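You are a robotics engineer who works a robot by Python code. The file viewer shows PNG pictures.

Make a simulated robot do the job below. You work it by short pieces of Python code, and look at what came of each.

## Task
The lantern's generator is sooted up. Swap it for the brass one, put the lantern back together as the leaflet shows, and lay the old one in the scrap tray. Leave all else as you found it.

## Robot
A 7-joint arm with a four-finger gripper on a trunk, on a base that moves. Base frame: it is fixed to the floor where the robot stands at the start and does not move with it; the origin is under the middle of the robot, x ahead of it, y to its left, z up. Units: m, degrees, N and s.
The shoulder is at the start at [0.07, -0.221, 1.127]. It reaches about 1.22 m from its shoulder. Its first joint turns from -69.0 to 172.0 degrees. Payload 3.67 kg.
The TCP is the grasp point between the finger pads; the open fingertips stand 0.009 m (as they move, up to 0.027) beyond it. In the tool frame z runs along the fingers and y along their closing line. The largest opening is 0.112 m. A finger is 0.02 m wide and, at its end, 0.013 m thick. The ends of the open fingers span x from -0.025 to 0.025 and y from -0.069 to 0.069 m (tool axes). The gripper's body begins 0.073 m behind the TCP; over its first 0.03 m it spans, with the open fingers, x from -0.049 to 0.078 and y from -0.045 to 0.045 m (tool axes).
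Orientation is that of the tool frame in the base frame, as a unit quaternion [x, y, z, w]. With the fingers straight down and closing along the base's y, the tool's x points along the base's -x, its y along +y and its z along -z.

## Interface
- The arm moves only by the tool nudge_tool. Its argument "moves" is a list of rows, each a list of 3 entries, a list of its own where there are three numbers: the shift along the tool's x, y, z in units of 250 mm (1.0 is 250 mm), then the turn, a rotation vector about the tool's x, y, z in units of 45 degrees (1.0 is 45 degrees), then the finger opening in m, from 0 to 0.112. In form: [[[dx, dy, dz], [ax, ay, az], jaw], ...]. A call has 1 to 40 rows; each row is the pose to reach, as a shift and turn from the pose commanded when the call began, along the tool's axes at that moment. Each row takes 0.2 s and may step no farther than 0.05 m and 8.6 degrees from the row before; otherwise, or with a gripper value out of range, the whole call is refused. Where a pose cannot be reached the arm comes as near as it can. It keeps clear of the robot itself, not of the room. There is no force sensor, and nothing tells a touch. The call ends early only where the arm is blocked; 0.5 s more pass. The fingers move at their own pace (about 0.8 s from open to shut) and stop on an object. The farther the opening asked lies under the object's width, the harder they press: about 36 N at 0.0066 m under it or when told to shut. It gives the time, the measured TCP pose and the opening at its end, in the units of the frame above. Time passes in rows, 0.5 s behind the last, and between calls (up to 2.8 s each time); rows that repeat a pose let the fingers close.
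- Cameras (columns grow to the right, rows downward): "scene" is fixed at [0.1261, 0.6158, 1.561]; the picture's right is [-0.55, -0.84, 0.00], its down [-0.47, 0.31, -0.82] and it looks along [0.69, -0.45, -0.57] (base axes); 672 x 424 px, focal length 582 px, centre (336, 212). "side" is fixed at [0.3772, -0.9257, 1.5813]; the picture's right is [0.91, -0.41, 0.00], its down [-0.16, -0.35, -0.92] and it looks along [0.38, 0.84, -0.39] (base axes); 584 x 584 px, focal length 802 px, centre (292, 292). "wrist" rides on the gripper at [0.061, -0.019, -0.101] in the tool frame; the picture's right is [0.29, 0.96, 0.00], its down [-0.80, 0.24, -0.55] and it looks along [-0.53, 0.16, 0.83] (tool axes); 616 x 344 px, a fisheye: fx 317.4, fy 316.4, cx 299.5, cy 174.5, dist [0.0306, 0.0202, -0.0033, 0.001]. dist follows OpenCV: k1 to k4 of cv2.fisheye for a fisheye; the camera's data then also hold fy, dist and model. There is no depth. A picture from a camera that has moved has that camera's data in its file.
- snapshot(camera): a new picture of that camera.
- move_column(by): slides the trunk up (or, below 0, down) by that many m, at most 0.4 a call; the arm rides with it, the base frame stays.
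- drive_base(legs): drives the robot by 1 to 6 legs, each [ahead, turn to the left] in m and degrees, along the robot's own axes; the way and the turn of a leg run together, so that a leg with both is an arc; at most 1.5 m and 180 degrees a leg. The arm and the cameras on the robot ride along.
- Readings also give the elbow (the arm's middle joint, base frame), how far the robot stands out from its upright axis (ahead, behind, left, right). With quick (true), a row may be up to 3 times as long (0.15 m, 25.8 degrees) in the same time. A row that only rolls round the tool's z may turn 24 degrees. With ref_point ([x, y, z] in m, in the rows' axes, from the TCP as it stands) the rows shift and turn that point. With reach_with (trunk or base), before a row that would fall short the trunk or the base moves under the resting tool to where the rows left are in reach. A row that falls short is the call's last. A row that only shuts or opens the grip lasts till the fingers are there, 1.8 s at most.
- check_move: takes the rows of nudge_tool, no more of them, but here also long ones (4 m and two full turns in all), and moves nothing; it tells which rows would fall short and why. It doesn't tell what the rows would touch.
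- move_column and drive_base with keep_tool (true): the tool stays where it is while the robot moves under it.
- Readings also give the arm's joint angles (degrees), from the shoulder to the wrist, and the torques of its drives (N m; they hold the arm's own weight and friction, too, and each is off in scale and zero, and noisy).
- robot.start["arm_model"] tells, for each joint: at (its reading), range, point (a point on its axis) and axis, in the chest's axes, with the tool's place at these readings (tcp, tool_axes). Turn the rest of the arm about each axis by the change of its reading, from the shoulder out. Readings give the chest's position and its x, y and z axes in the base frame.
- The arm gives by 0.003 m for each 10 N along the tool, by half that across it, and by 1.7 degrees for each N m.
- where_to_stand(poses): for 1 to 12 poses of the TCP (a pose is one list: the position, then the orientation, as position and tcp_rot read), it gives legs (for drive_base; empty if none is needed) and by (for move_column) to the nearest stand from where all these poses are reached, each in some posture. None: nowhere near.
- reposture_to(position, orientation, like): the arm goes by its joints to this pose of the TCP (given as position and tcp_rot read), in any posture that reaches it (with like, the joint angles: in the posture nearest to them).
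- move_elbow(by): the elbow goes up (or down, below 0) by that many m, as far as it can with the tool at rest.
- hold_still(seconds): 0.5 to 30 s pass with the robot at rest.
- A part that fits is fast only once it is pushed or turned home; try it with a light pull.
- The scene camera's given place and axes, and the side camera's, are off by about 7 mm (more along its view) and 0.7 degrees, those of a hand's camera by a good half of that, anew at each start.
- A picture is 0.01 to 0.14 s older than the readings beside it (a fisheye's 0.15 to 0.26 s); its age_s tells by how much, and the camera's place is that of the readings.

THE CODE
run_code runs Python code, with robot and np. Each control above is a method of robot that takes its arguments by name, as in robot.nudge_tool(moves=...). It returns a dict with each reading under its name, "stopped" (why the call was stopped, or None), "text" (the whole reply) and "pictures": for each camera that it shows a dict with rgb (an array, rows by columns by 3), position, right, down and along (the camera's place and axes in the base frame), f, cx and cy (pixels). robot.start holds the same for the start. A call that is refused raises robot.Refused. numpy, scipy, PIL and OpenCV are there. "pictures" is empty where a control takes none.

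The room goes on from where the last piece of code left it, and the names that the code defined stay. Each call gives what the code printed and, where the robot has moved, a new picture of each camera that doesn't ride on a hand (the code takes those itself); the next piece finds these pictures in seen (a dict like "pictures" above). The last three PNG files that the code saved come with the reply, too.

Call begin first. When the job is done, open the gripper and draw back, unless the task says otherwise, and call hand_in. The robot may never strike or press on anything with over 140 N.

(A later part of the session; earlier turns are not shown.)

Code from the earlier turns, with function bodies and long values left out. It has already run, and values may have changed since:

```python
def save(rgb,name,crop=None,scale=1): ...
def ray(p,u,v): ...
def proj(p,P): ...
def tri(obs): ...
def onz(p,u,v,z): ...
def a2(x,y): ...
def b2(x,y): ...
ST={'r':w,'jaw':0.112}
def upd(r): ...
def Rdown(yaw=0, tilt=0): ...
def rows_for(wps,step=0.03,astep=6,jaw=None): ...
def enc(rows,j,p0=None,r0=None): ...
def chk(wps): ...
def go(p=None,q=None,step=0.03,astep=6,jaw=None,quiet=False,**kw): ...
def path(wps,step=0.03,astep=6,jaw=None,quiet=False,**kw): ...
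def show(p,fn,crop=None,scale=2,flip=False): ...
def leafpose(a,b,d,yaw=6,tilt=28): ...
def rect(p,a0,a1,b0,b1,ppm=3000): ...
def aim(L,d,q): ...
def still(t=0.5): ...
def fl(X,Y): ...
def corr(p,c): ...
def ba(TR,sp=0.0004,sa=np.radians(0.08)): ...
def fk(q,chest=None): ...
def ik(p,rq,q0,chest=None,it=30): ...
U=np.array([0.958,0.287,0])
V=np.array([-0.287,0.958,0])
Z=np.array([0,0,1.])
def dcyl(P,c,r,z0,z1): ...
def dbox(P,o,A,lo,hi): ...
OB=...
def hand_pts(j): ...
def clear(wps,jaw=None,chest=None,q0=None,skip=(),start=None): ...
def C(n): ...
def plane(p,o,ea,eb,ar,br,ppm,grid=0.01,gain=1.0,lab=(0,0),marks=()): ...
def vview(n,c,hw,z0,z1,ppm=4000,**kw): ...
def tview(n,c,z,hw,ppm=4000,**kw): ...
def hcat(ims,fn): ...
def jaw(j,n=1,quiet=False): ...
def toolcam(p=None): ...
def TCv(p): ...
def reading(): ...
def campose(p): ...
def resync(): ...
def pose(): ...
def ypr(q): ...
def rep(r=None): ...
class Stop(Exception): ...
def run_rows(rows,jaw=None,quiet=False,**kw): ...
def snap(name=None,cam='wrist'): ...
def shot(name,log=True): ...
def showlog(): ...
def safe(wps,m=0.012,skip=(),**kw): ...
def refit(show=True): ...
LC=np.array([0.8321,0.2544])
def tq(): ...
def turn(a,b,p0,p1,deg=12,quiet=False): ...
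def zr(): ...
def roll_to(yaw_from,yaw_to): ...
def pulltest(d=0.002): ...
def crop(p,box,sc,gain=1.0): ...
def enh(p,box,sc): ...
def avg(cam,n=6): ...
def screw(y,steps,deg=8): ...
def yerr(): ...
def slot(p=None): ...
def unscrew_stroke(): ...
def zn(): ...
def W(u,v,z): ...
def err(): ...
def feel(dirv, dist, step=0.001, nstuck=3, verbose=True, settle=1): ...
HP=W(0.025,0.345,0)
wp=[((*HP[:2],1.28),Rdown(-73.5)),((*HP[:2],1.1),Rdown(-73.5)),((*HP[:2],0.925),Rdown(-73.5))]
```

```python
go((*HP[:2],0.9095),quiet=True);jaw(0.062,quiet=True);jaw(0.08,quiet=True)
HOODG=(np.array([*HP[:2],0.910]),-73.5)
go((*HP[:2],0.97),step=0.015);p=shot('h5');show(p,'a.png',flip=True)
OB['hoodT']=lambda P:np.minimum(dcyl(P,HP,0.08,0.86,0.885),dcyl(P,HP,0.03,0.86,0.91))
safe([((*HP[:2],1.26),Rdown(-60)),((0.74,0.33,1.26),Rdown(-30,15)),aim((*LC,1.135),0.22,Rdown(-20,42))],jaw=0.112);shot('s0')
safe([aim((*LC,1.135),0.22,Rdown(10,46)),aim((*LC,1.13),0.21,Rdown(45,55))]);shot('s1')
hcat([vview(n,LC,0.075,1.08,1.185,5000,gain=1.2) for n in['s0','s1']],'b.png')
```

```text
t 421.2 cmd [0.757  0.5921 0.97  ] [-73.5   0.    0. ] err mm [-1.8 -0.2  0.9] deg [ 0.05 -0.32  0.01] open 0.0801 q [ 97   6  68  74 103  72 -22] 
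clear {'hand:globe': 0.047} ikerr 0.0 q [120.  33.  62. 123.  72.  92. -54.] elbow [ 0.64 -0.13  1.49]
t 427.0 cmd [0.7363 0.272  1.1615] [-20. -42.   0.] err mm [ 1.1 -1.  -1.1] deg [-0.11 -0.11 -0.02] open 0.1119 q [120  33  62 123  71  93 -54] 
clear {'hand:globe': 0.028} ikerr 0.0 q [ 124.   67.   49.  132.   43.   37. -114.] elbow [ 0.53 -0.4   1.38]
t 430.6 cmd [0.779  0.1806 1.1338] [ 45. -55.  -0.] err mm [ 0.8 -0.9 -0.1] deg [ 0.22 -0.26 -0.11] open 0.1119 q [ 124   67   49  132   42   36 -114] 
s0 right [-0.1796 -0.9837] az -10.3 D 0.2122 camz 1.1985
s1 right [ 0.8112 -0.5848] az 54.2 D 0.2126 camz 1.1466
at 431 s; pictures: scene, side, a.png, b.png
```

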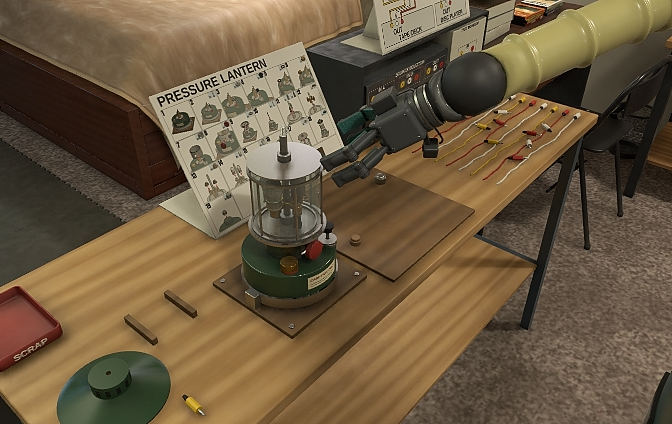

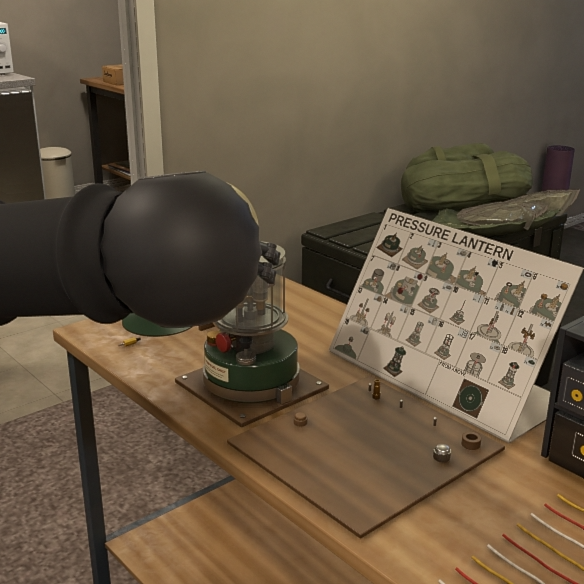

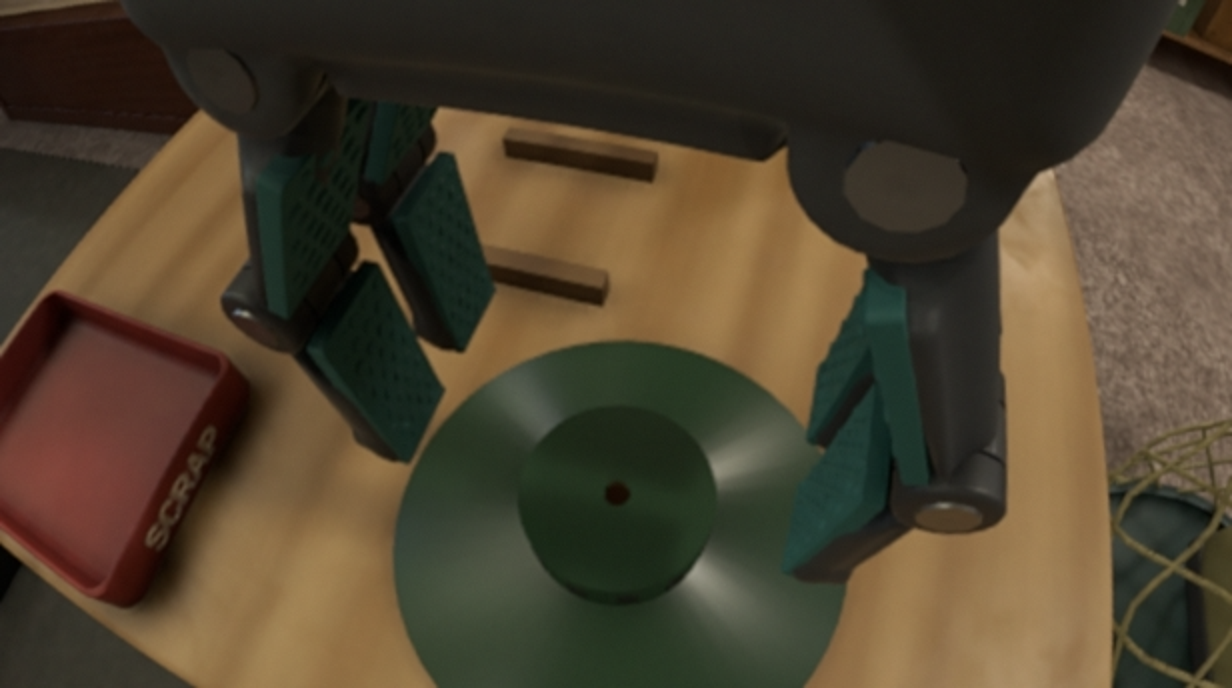

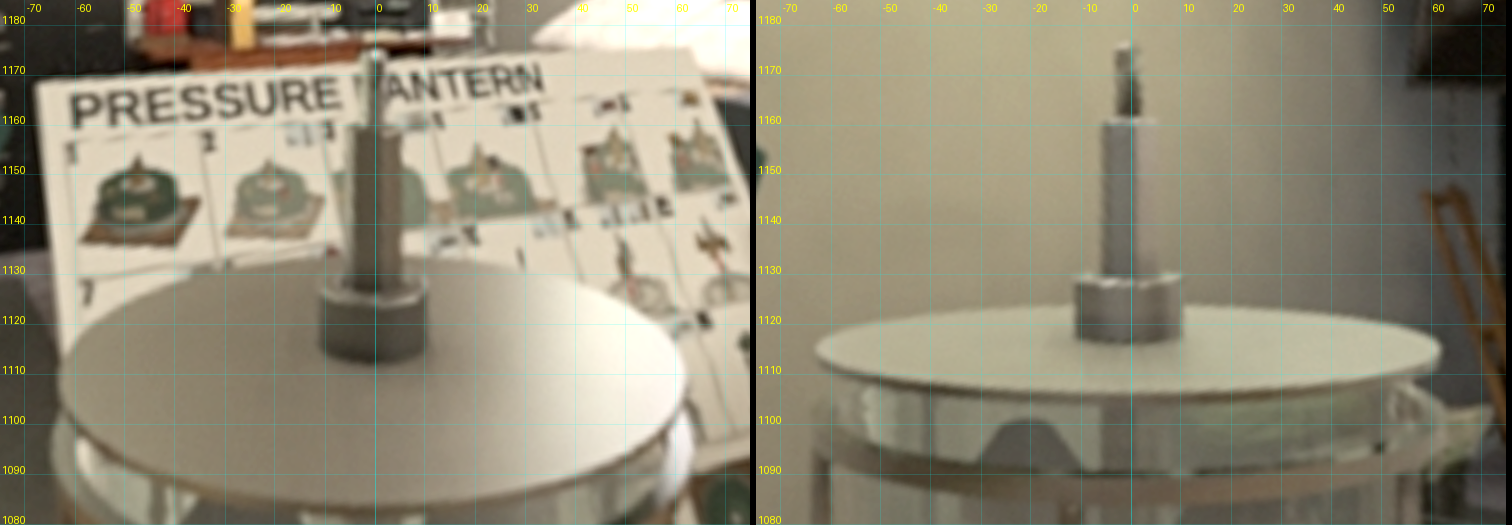

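```python
print([onz(C('h5'),*fl(*xy),0.872) for xy in[(507,133),(658,157),(606,277)]],[onz(C('j0'),*fl(*xy),0.872) for xy in[(400,511),(413,586),(313,529),(319,607)]])
def uvof(P): d=np.array(P)-np.array([*LC,0]);return np.array([d@U,d@V,d[2]])
print([uvof(onz(C('j0'),*fl(*xy),0.872)) for xy in[(400,511),(413,586),(313,529),(319,607)]])
safe([((0.76,0.19,1.22),Rdown(30,30)),((*LC,1.25),Rdown(-20,0)),((*LC,1.23),Rdown(-73.5))]);jaw(0.04,quiet=True)
go((*LC,1.1465),step=0.012);p=shot('s2');show(p,'a.png',flip=True)
jaw(0.0);hit=feel(Z,0.008,nstuck=4);print(tq())
p=shot('s3',False);show(p,'b.png',flip=True)
```

```text
[array([0.9164, 0.4555, 0.872 ]), array([0.8402, 0.4316, 0.872 ]), array([0.8188, 0.5083, 0.872 ])] [array([0.9145, 0.4531, 0.872 ]), array([0.8429, 0.4322, 0.872 ]), array([0.8917, 0.5296, 0.872 ]), array([0.819 , 0.5083, 0.872 ])]
[array([0.136 , 0.1667, 0.872 ]), array([0.0614, 0.1672, 0.872 ]), array([0.1361, 0.2465, 0.872 ]), array([0.0603, 0.247 , 0.872 ])]
clear {'hand:globe': 0.038} ikerr 0.0 q [136.  30.  42.  95. 129.  71. -45.] elbow [ 0.58 -0.14  1.59]
t 436.8 cmd [0.8321 0.2544 1.23  ] [-73.5   0.    0. ] err mm [-0.3 -0.5  1.1] deg [ 0.    0.   -0.08] open 0.1119 q [135  31  43  95 128  72 -45] 
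t 439.9 cmd [0.8321 0.2544 1.1465] [-73.5   0.    0. ] err mm [-3.  -1.2  0.2] deg [ 0.07  0.09 -0.08] open 0.04 q [130  31  42  98 124  65 -42] 
t 440.9 cmd [0.8321 0.2544 1.1465] [-73.5   0.    0. ] err mm [-2.8 -0.9  0.1] deg [ 0.07  0.09 -0.08] open 0.0178 q [130  31  42  98 124  65 -42] 
feel 0.1 1.6* 2.1* 0.5* 1.7 0.3 0.9* 0.8* free
t 445.2 cmd [0.8321 0.2544 1.1545] [-73.5   0.    0. ] err mm [-0.8 -1.   0.1] deg [ 0.07  0.09 -0.08] open 0.0178 q [131  31  42  98 124  66 -43] 
[ 34.04  -9.52  10.33 -11.83   0.37  -0.72   0.05]
at 446 s; pictures: scene, side, a.png, b.png
```

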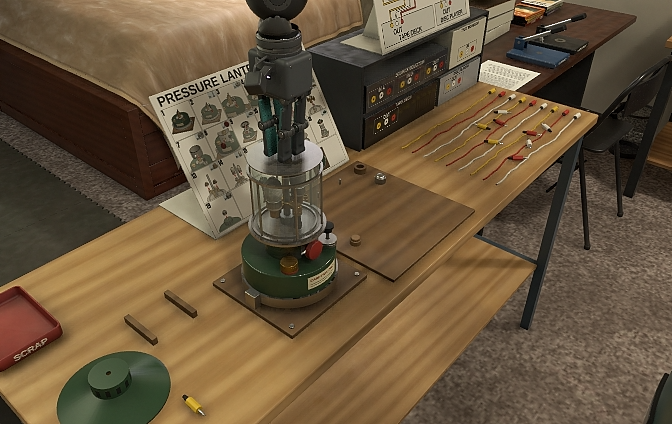

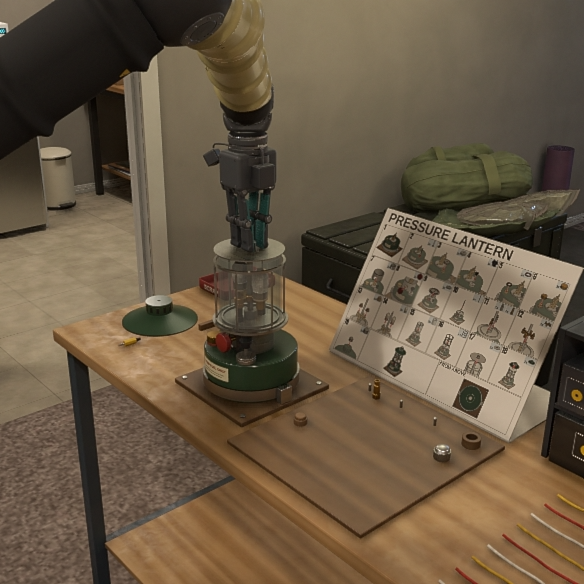

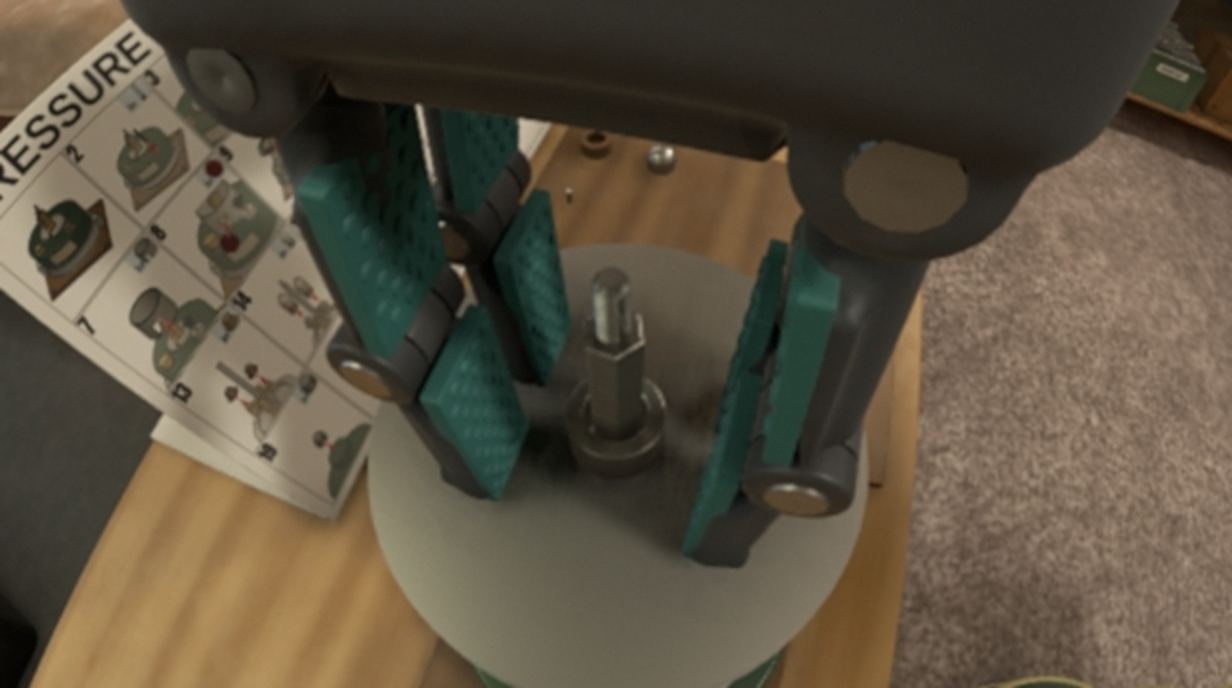

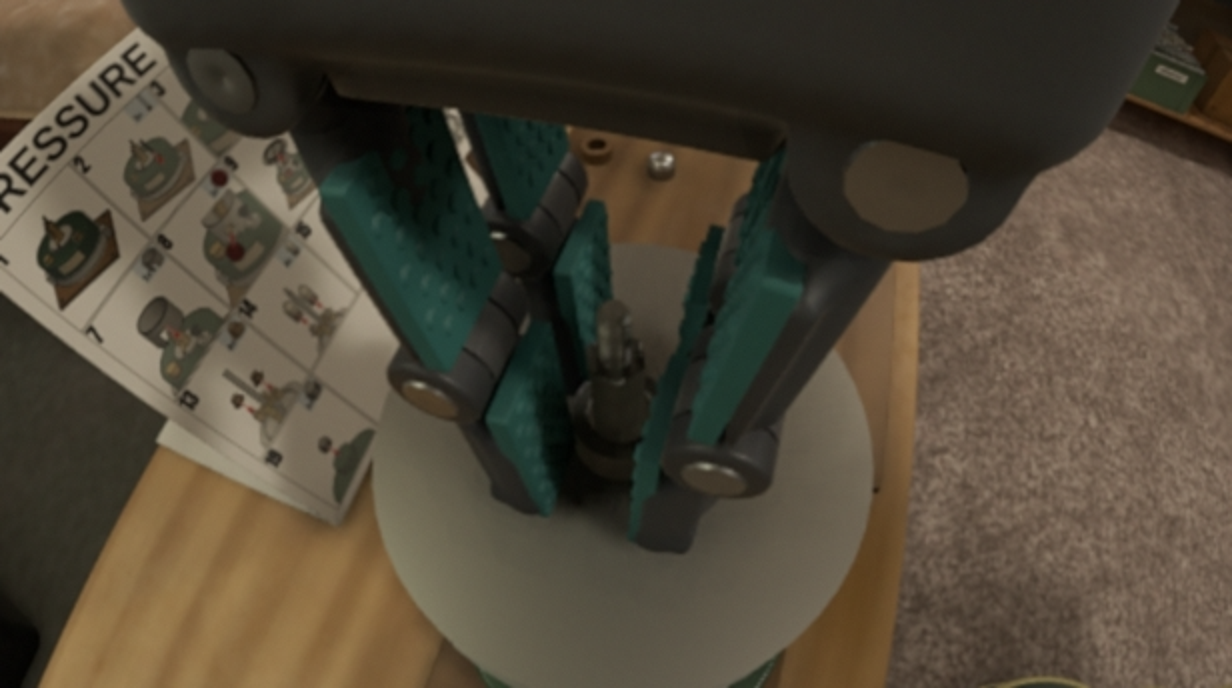

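```python
go((LC[0]+0.001,LC[1]+0.0005,1.165),step=0.004)
for z in [1.18,1.2,1.24]: go((LC[0]+0.001,LC[1]+0.0005,z),step=0.006)
p=shot('s4');show(p,'a.png',flip=True)
SP=W(0.099,0.207,0)
wp=[((*SP[:2],1.24),Rdown(-73.5)),((*SP[:2],0.93),Rdown(-73.5))]
safe(wp);clear([((*SP[:2],0.9),Rdown(-73.5))]);print(ST['r']['elbow'])
```

```text
t 446.8 cmd [0.8331 0.2549 1.165 ] [-73.5   0.    0. ] err mm [-1.3 -0.3  1.2] deg [ 0.07  0.09 -0.08] open 0.0178 q [131  31  42  97 124  67 -43] 
t 447.7 cmd [0.8331 0.2549 1.18  ] [-73.5   0.    0. ] err mm [-1.8 -0.7 -0.3] deg [ 0.07  0.09 -0.08] open 0.0178 q [132  31  42  97 126  68 -44] 
t 448.9 cmd [0.8331 0.2549 1.2   ] [-73.5   0.    0. ] err mm [-0.5 -0.3  1.8] deg [ 0.07  0.09 -0.08] open 0.0178 q [134  31  43  96 126  69 -44] 
t 450.6 cmd [0.8331 0.2549 1.24  ] [-73.5   0.    0. ] err mm [-1.4 -1.3  0.7] deg [ 0.07  0.09 -0.08] open 0.0178 q [135  31  44  95 128  73 -45] 
clear {'hand:top': 0.034, 'hand:table': 0.037} ikerr 0.0 q [106.   6.  43.  70. 126.  57. -41.] elbow [0.67 0.12 1.39]
t 455.4 cmd [0.8675 0.4811 0.93  ] [-73.5   0.    0. ] err mm [-0.4  0.6 -0.7] deg [ 0.07  0.09 -0.08] open 0.0178 q [106   6  43  70 126  57 -41] 
clear {'hand:table': 0.007, 'hand:hoodT': 0.05, 'arm:globe': 0.039, 'arm:top': 0.04} ikerr 0.0 q [104.   6.  43.  69. 125.  56. -41.] elbow [0.67 0.12 1.37]
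[0.6695, 0.1159, 1.3954]
at 455 s; pictures: scene, side, a.png
```

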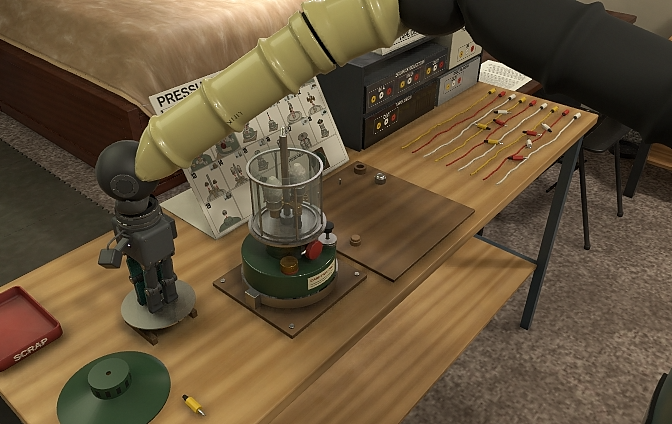

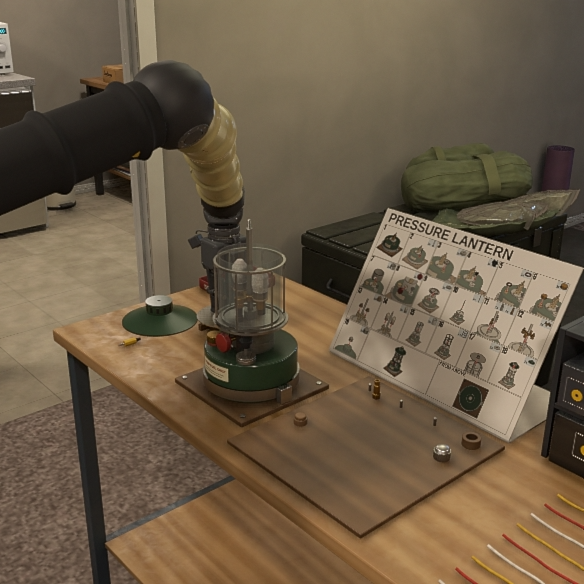

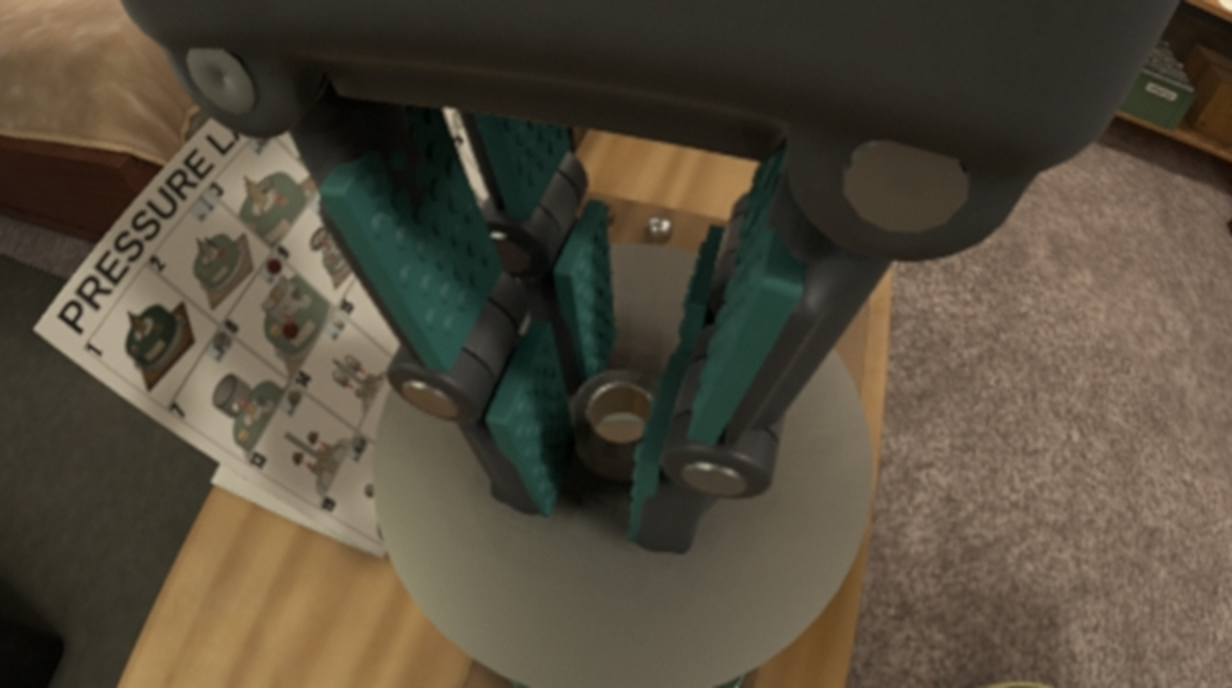

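```python
go((*SP[:2],0.912),step=0.008);hit=feel(-Z,0.018)
if hit:
    zc=pose()[0][2]+0.003;go((*SP[:2],zc),quiet=True);jaw(0.026,quiet=True);jaw(0.04,quiet=True)
    SHG=(np.array([*SP[:2],zc+0.0005]),-73.5)
    go((*SP[:2],0.96),step=0.015);p=shot('s5');show(p,'a.png',flip=True)
    safe([((*SP[:2],1.23),Rdown(-73.5)),((*LC,1.225),Rdown(-73.5))],jaw=0.112);p=shot('g0');show(p,'b.png',flip=True)
    safe([((*LC,1.225),Rdown(16.5))]);p=shot('g1')
    hcat([tview(n,LC,1.115,0.075,5000,gain=1.3) for n in['g0','g1']],'c.png')
```

```text
t 456.3 cmd [0.8675 0.4811 0.912 ] [-73.5   0.    0. ] err mm [-1.3  0.1  0.7] deg [ 0.07  0.09 -0.08] open 0.0178 q [105   6  43  70 125  56 -41] 
feel 1.5* 0.2* 0.5* 1.8* 0.3* 2.6* -0.7* 0.1 0.0 0.0 STUCK
t 462.1 cmd [0.8675 0.4811 0.902 ] [-73.5   0.    0. ] err mm [-1.1  0.1  4.4] deg [ 0.07  0.09 -0.08] open 0.0178 q [104   6  43  69 125  56 -41] 
t 465.3 cmd [0.8675 0.4811 0.96  ] [-73.5   0.    0. ] err mm [-0.2 -1.6  1.4] deg [ 0.    0.   -0.08] open 0.0399 q [108   7  44  71 126  58 -41] 
clear {} ikerr 0.0 q [135.  31.  43.  95. 127.  71. -45.] elbow [ 0.59 -0.14  1.58]
t 470.6 cmd [0.8321 0.2544 1.225 ] [-73.5   0.    0. ] err mm [-1.8 -1.1  1.1] deg [ 0.28 -0.21  0.08] open 0.1117 q [135  31  43  96 128  71 -45] 
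clear {} ikerr 0.0001 q [ 126.   37.   57.   95.  118.   80. -129.] elbow [ 0.62 -0.17  1.52]
t 475.1 cmd [0.8321 0.2544 1.225 ] [16.5  0.   0. ] err mm [-0.6 -0.6  1. ] deg [0.   0.   0.18] open 0.1117 q [ 126   37   57   95  118   80 -129]
at 476 s; pictures: scene, side, a.png, b.png, c.png
```

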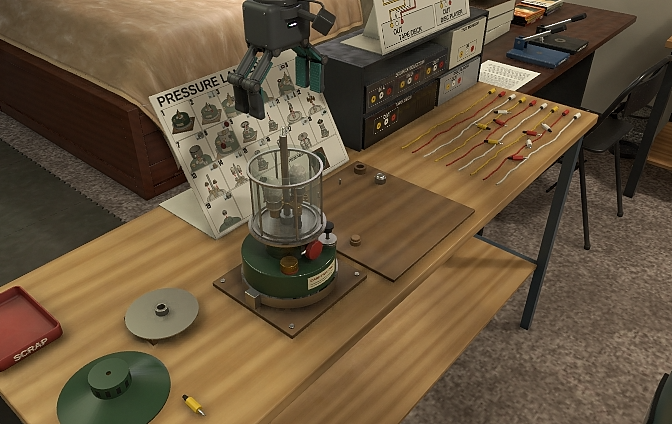

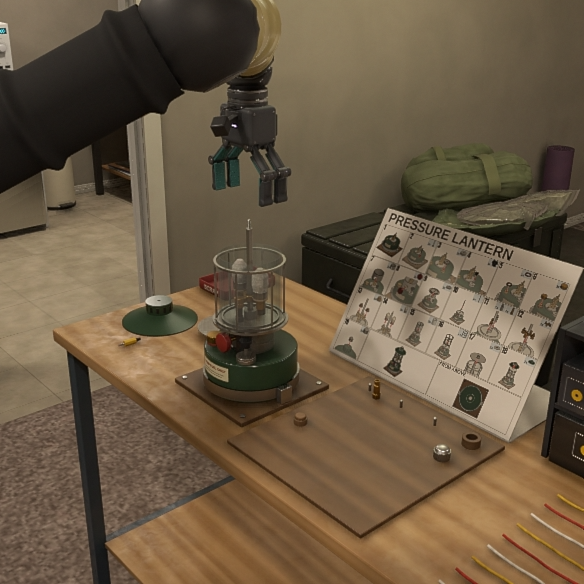

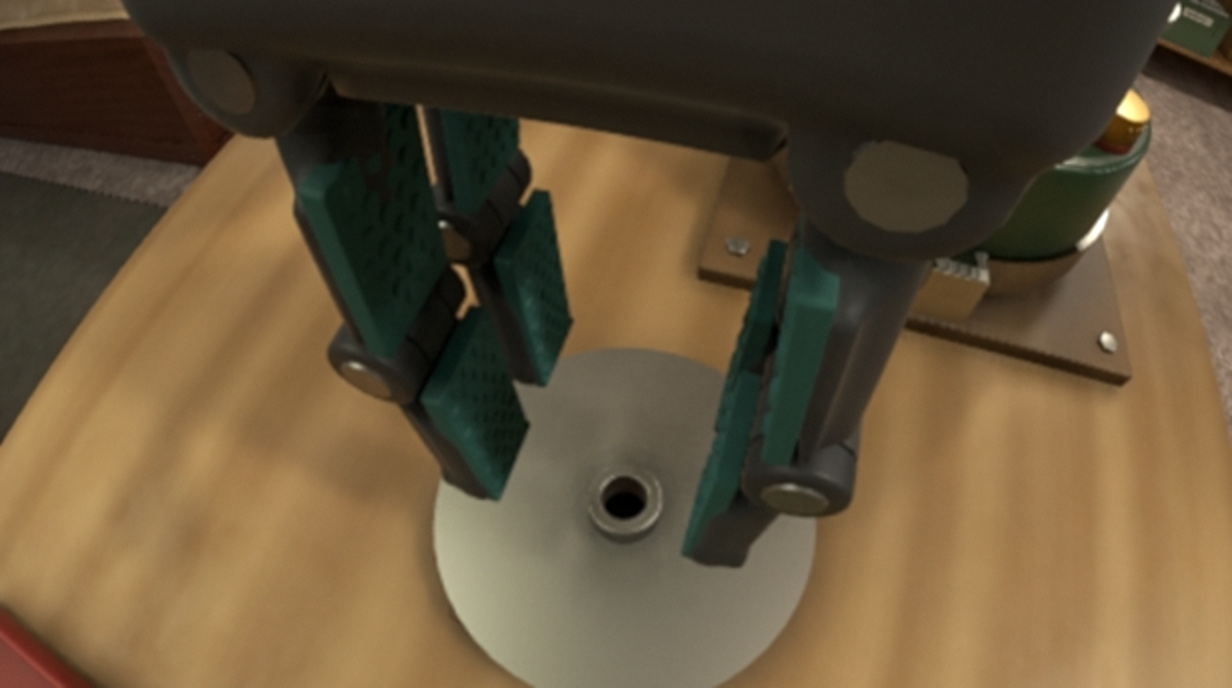

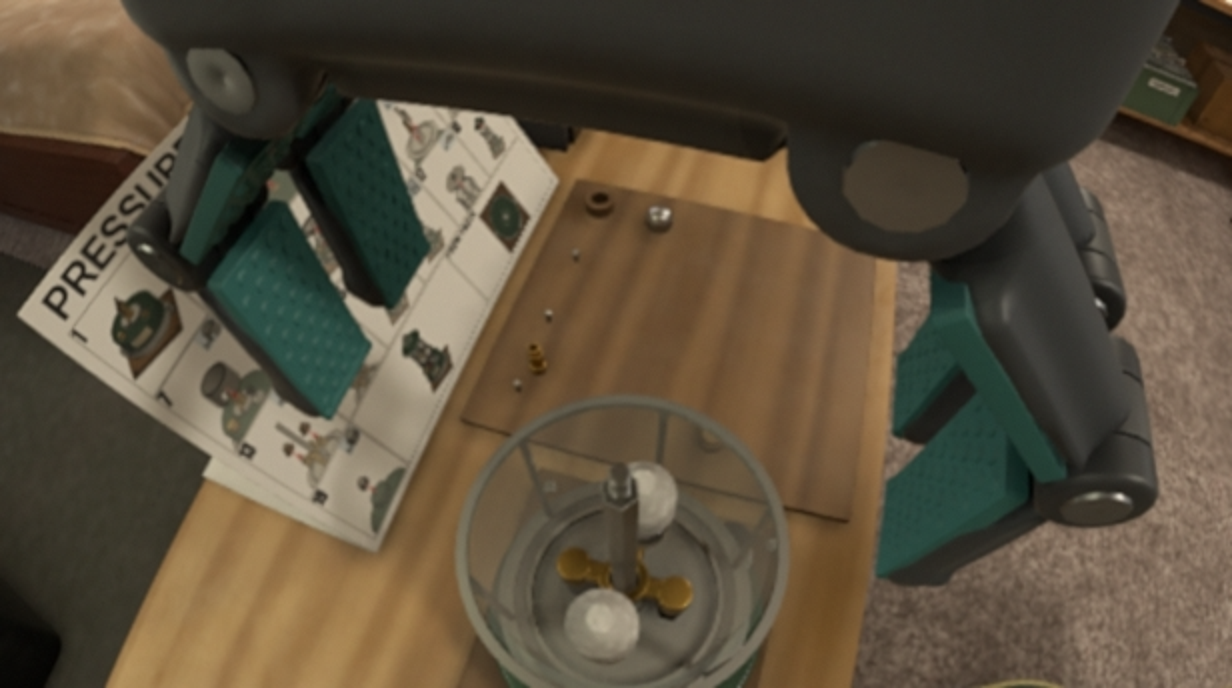

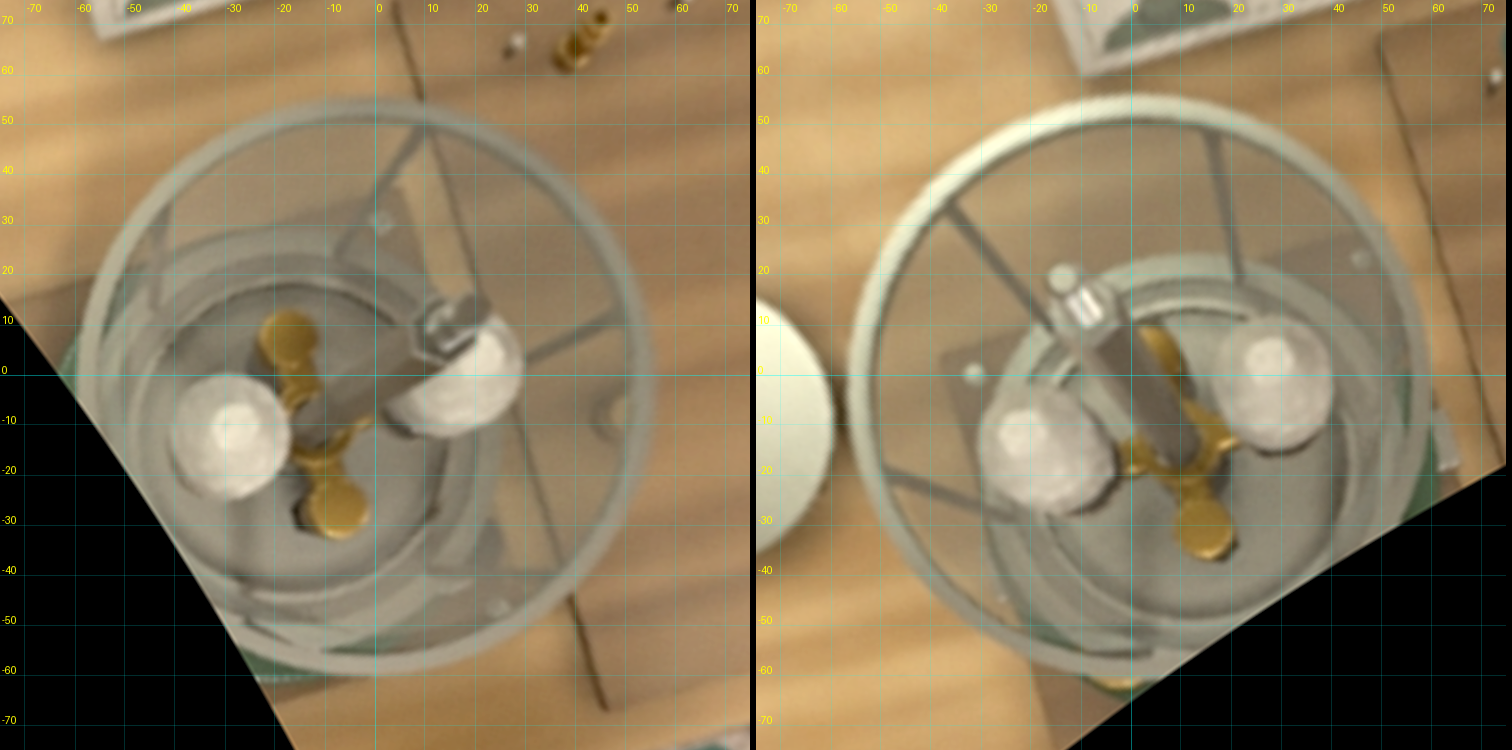

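```python
OB['shT']=lambda P:dcyl(P,SP,0.06,0.86,0.892)
OB['globe']=lambda P:dcyl(P,LC,0.062,0.9,1.116)
def Rside(yaw,tilt): return Rdown(yaw-180,-tilt)
def adir(yaw): return np.array([np.cos(np.radians(yaw)),np.sin(np.radians(yaw)),0])
L3=lambda z:np.array([*LC,z])
AY=46.6;A=adir(AY)
wp=[(L3(1.25)-A*0.06,Rdown(-60)),(L3(1.24)-A*0.12,Rside(AY,0)),(L3(1.15)-A*0.13,Rside(AY,55)),(L3(1.075)-A*0.11,Rside(AY,85))]
clear(wp);chk(wp)
safe(wp);p=shot('g2');show(p,'a.png');print(ST['r']['elbow'])
hcat([vview('g2',LC,0.08,0.97,1.13,6000,gain=1.3)],'b.png')
```

```text
clear {} ikerr 0.0001 q [ 98.  73.  55. 134. -38.  39. 118.] elbow [ 0.52 -0.42  1.28]
every row is in reach
clear {} ikerr 0.0001 q [ 98.  73.  55. 134. -38.  39. 118.] elbow [ 0.52 -0.42  1.28]
t 486.2 cmd [0.7565 0.1745 1.075 ] [-133.4   85.     0. ] err mm [ 0.2 -1.3 -0.8] deg [ 0.13  0.17 -0.08] open 0.1117 q [104  72  48 134 -39  41 121] 
[0.5273, -0.4155, 1.2983]
g2 right [ 0.6633 -0.7484] az 41.5 D 0.2089 camz 1.1429
at 487 s; pictures: scene, side, a.png, b.png
```

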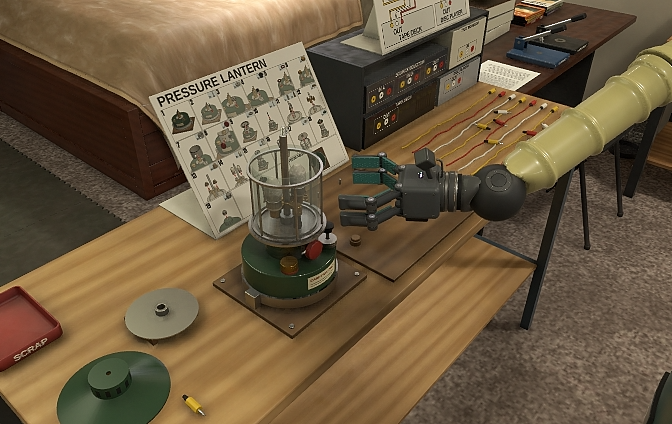

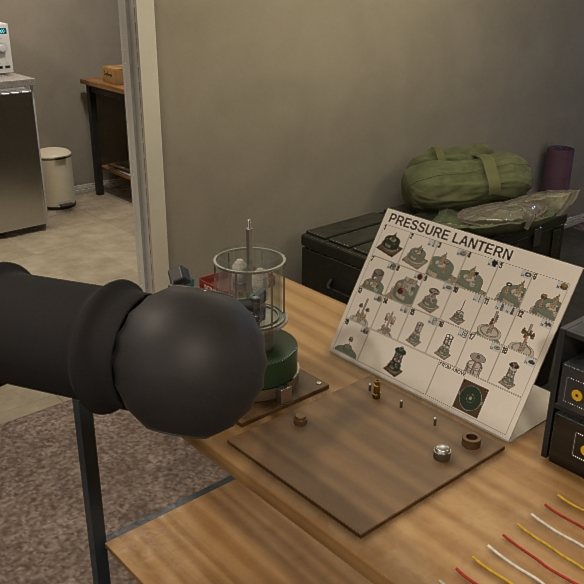

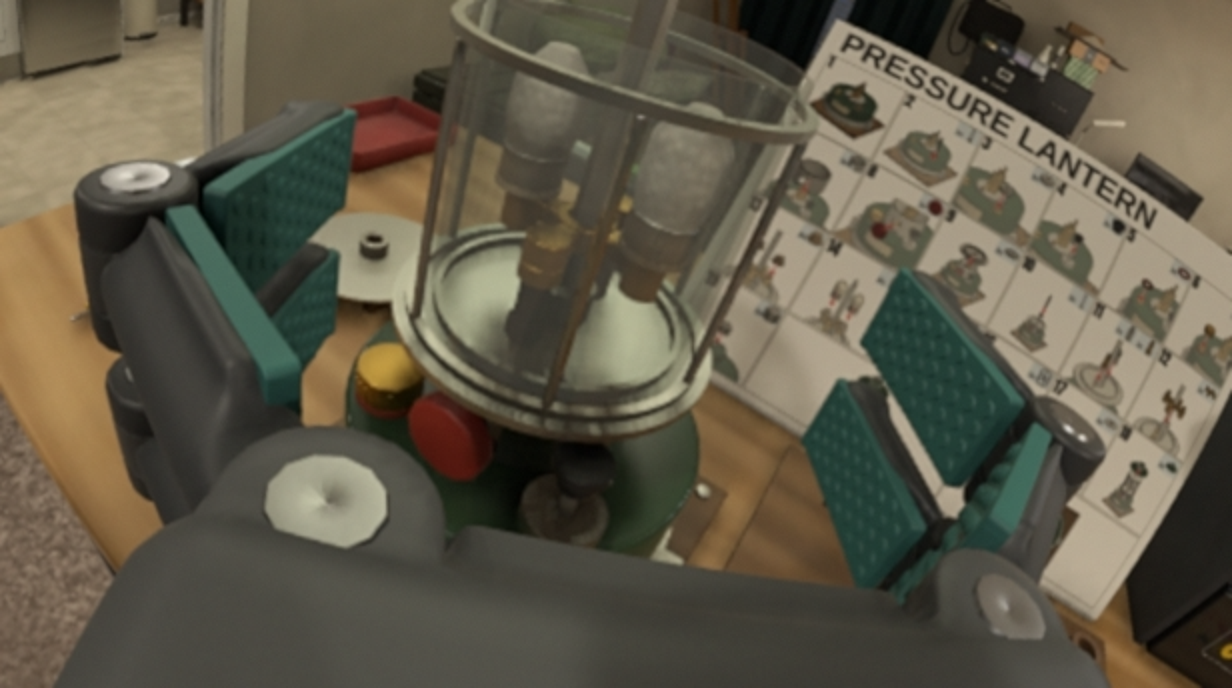

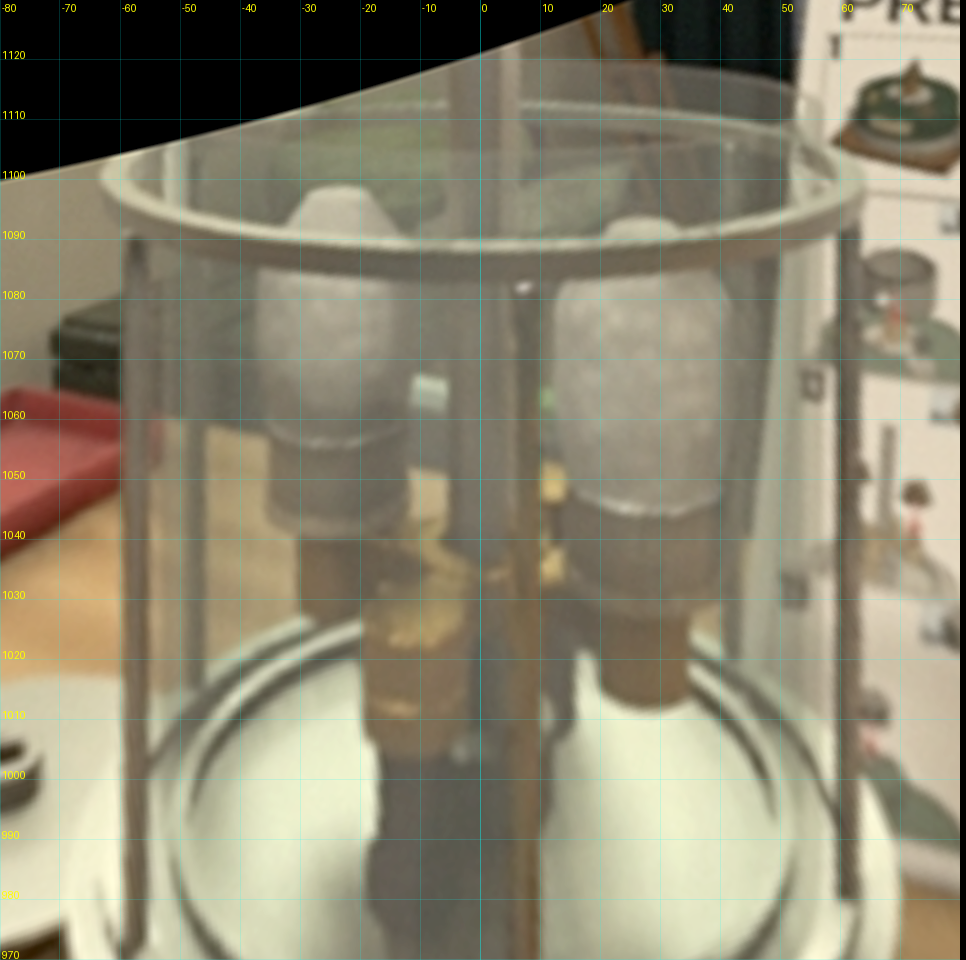

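```python
def toolplane(p,o,ea,eb,ar,br,ppm=5000,**kw): return plane(TCv(p),o,np.array(ea,float),np.array(eb,float),ar,br,ppm,**kw)
QG=Rside(AY,89)
go(L3(1.068)-A*0.075,QG,step=0.012);go(L3(1.068)-A*0.052,QG,step=0.006);p=shot('g3')
zb=0.052-0.0295
hcat([toolplane(p,[0,0,zb],[0,1,0],[1,0,0],(-0.075,0.075),(-0.06,0.05),7000,gain=1.3)],'b.png');show(p,'a.png')
```

```text
t 487.8 cmd [0.7806 0.1999 1.068 ] [-133.4   89.     0. ] err mm [-0.4 -0.4  0. ] deg [0.04 0.08 0.07] open 0.1117 q [ 99  67  50 129 -46  45 127] 
t 489.1 cmd [0.7964 0.2166 1.068 ] [-133.4   89.    -0. ] err mm [-0.8  0.5  0.5] deg [0.04 0.08 0.07] open 0.1117 q [ 99  64  51 127 -44  45 128]
at 490 s; pictures: scene, side, b.png, a.png
```

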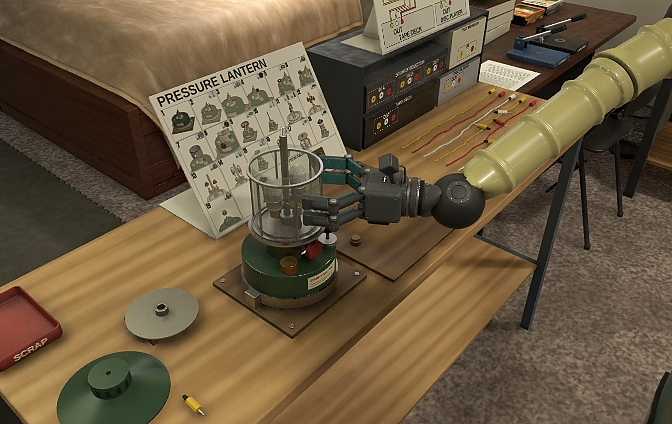

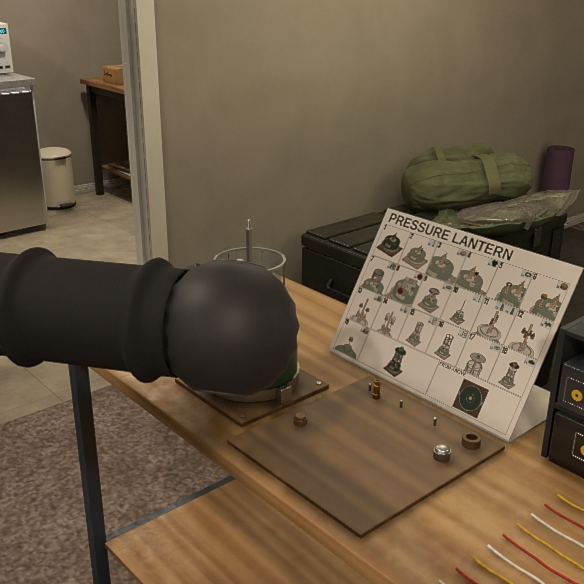

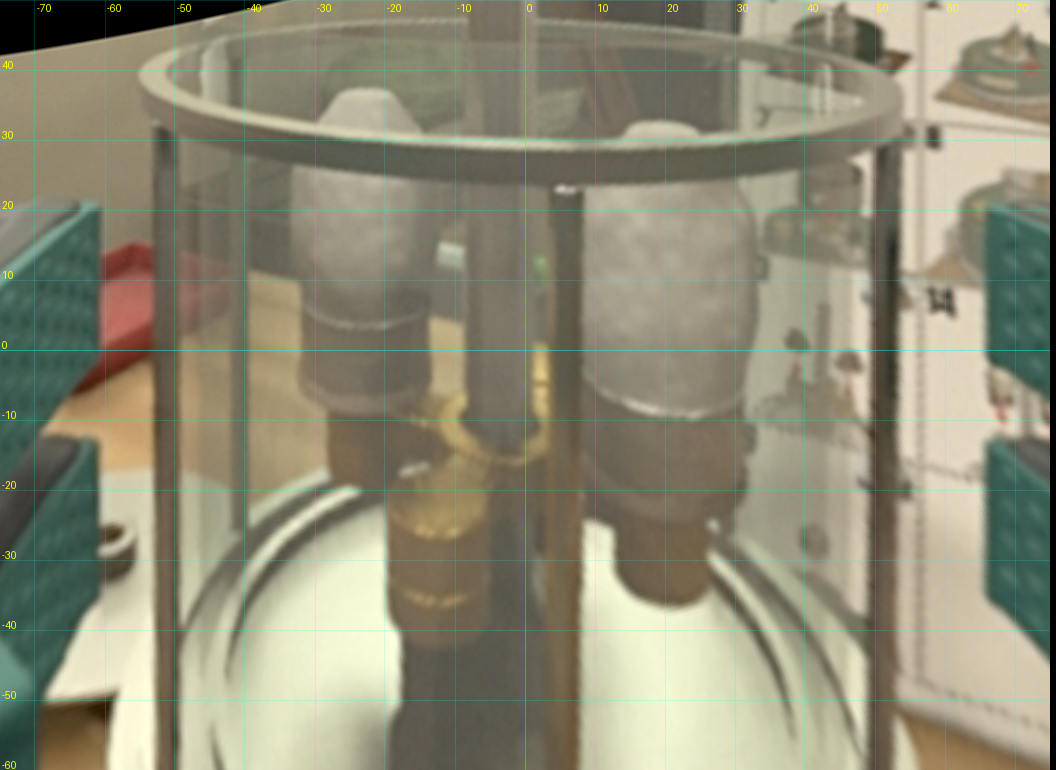

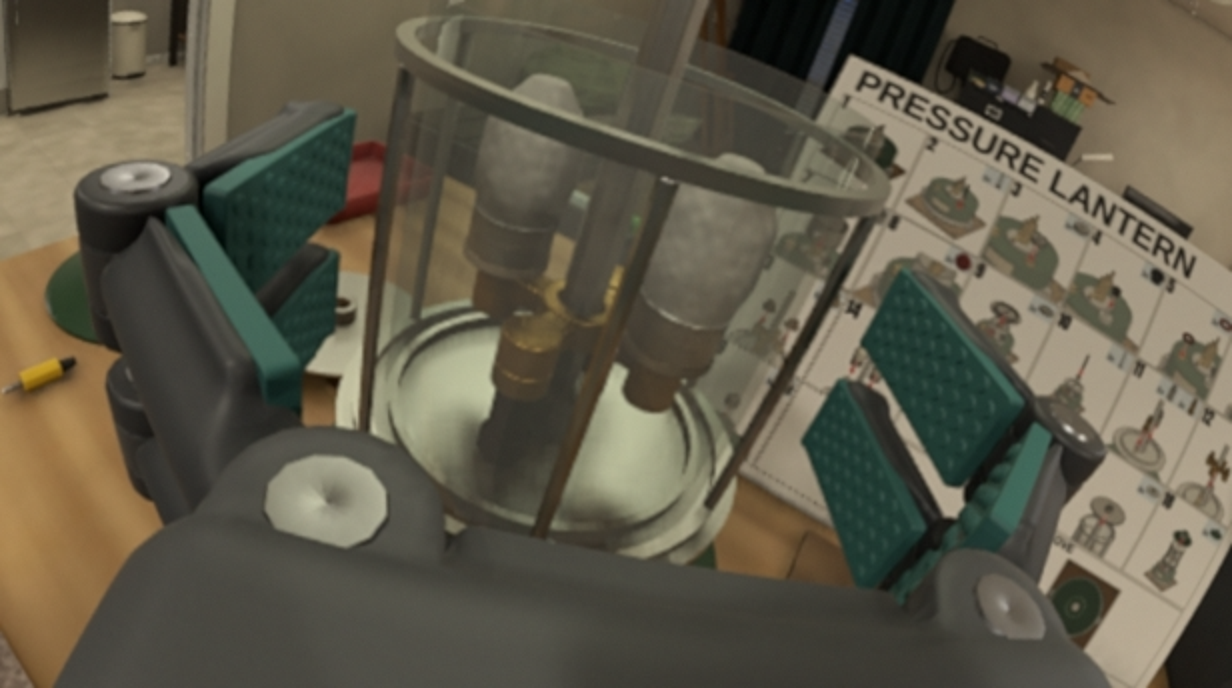

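```python
go(L3(1.068)-A*0.0355,QG,step=0.004);shot('g4')
jaw(0.107);jaw(0.1035);jaw(0.1,2);p=shot('g5');show(p,'a.png')
hit=feel(Z,0.008,nstuck=4);print(tq())
p=shot('g6',False);show(p,'b.png')
hcat([crop(avg('scene'),(235,130,385,270),7,1.2)],'c.png')
```

```text
t 490.9 cmd [0.8077 0.2286 1.068 ] [-133.4   89.    -0. ] err mm [ 1.  -0.2  0.3] deg [ 0.   -0.03 -0.03] open 0.1117 q [ 99  62  52 125 -43  45 128] 
t 492.0 cmd [0.8077 0.2286 1.068 ] [-133.4   89.    -0. ] err mm [ 0.5 -0.3  0.1] deg [0.04 0.08 0.07] open 0.1064 q [ 99  62  52 125 -43  45 128] 
t 492.8 cmd [0.8077 0.2286 1.068 ] [-133.4   89.    -0. ] err mm [ 1.1 -0.   0.2] deg [0.04 0.08 0.07] open 0.1064 q [ 99  62  52 125 -43  45 128] 
t 493.6 cmd [0.8077 0.2286 1.068 ] [-133.4   89.    -0. ] err mm [ 0.7 -0.   0.2] deg [0.04 0.08 0.07] open 0.1064 q [ 99  62  52 125 -43  45 128] 
feel 0.5* 2.7* 0.4* -0.2* 1.4* 1.1* 1.6* 0.5 free
t 498.4 cmd [0.8077 0.2286 1.076 ] [-133.4   89.    -0. ] err mm [-0.1  0.3  0.2] deg [-0.02  0.23  0.22] open 0.1064 q [100  62  52 126 -42  45 128] 
[26.21 -4.84 11.51  5.02 -0.49  0.19  0.  ]
at 499 s; pictures: scene, side, a.png, b.png, c.png
```

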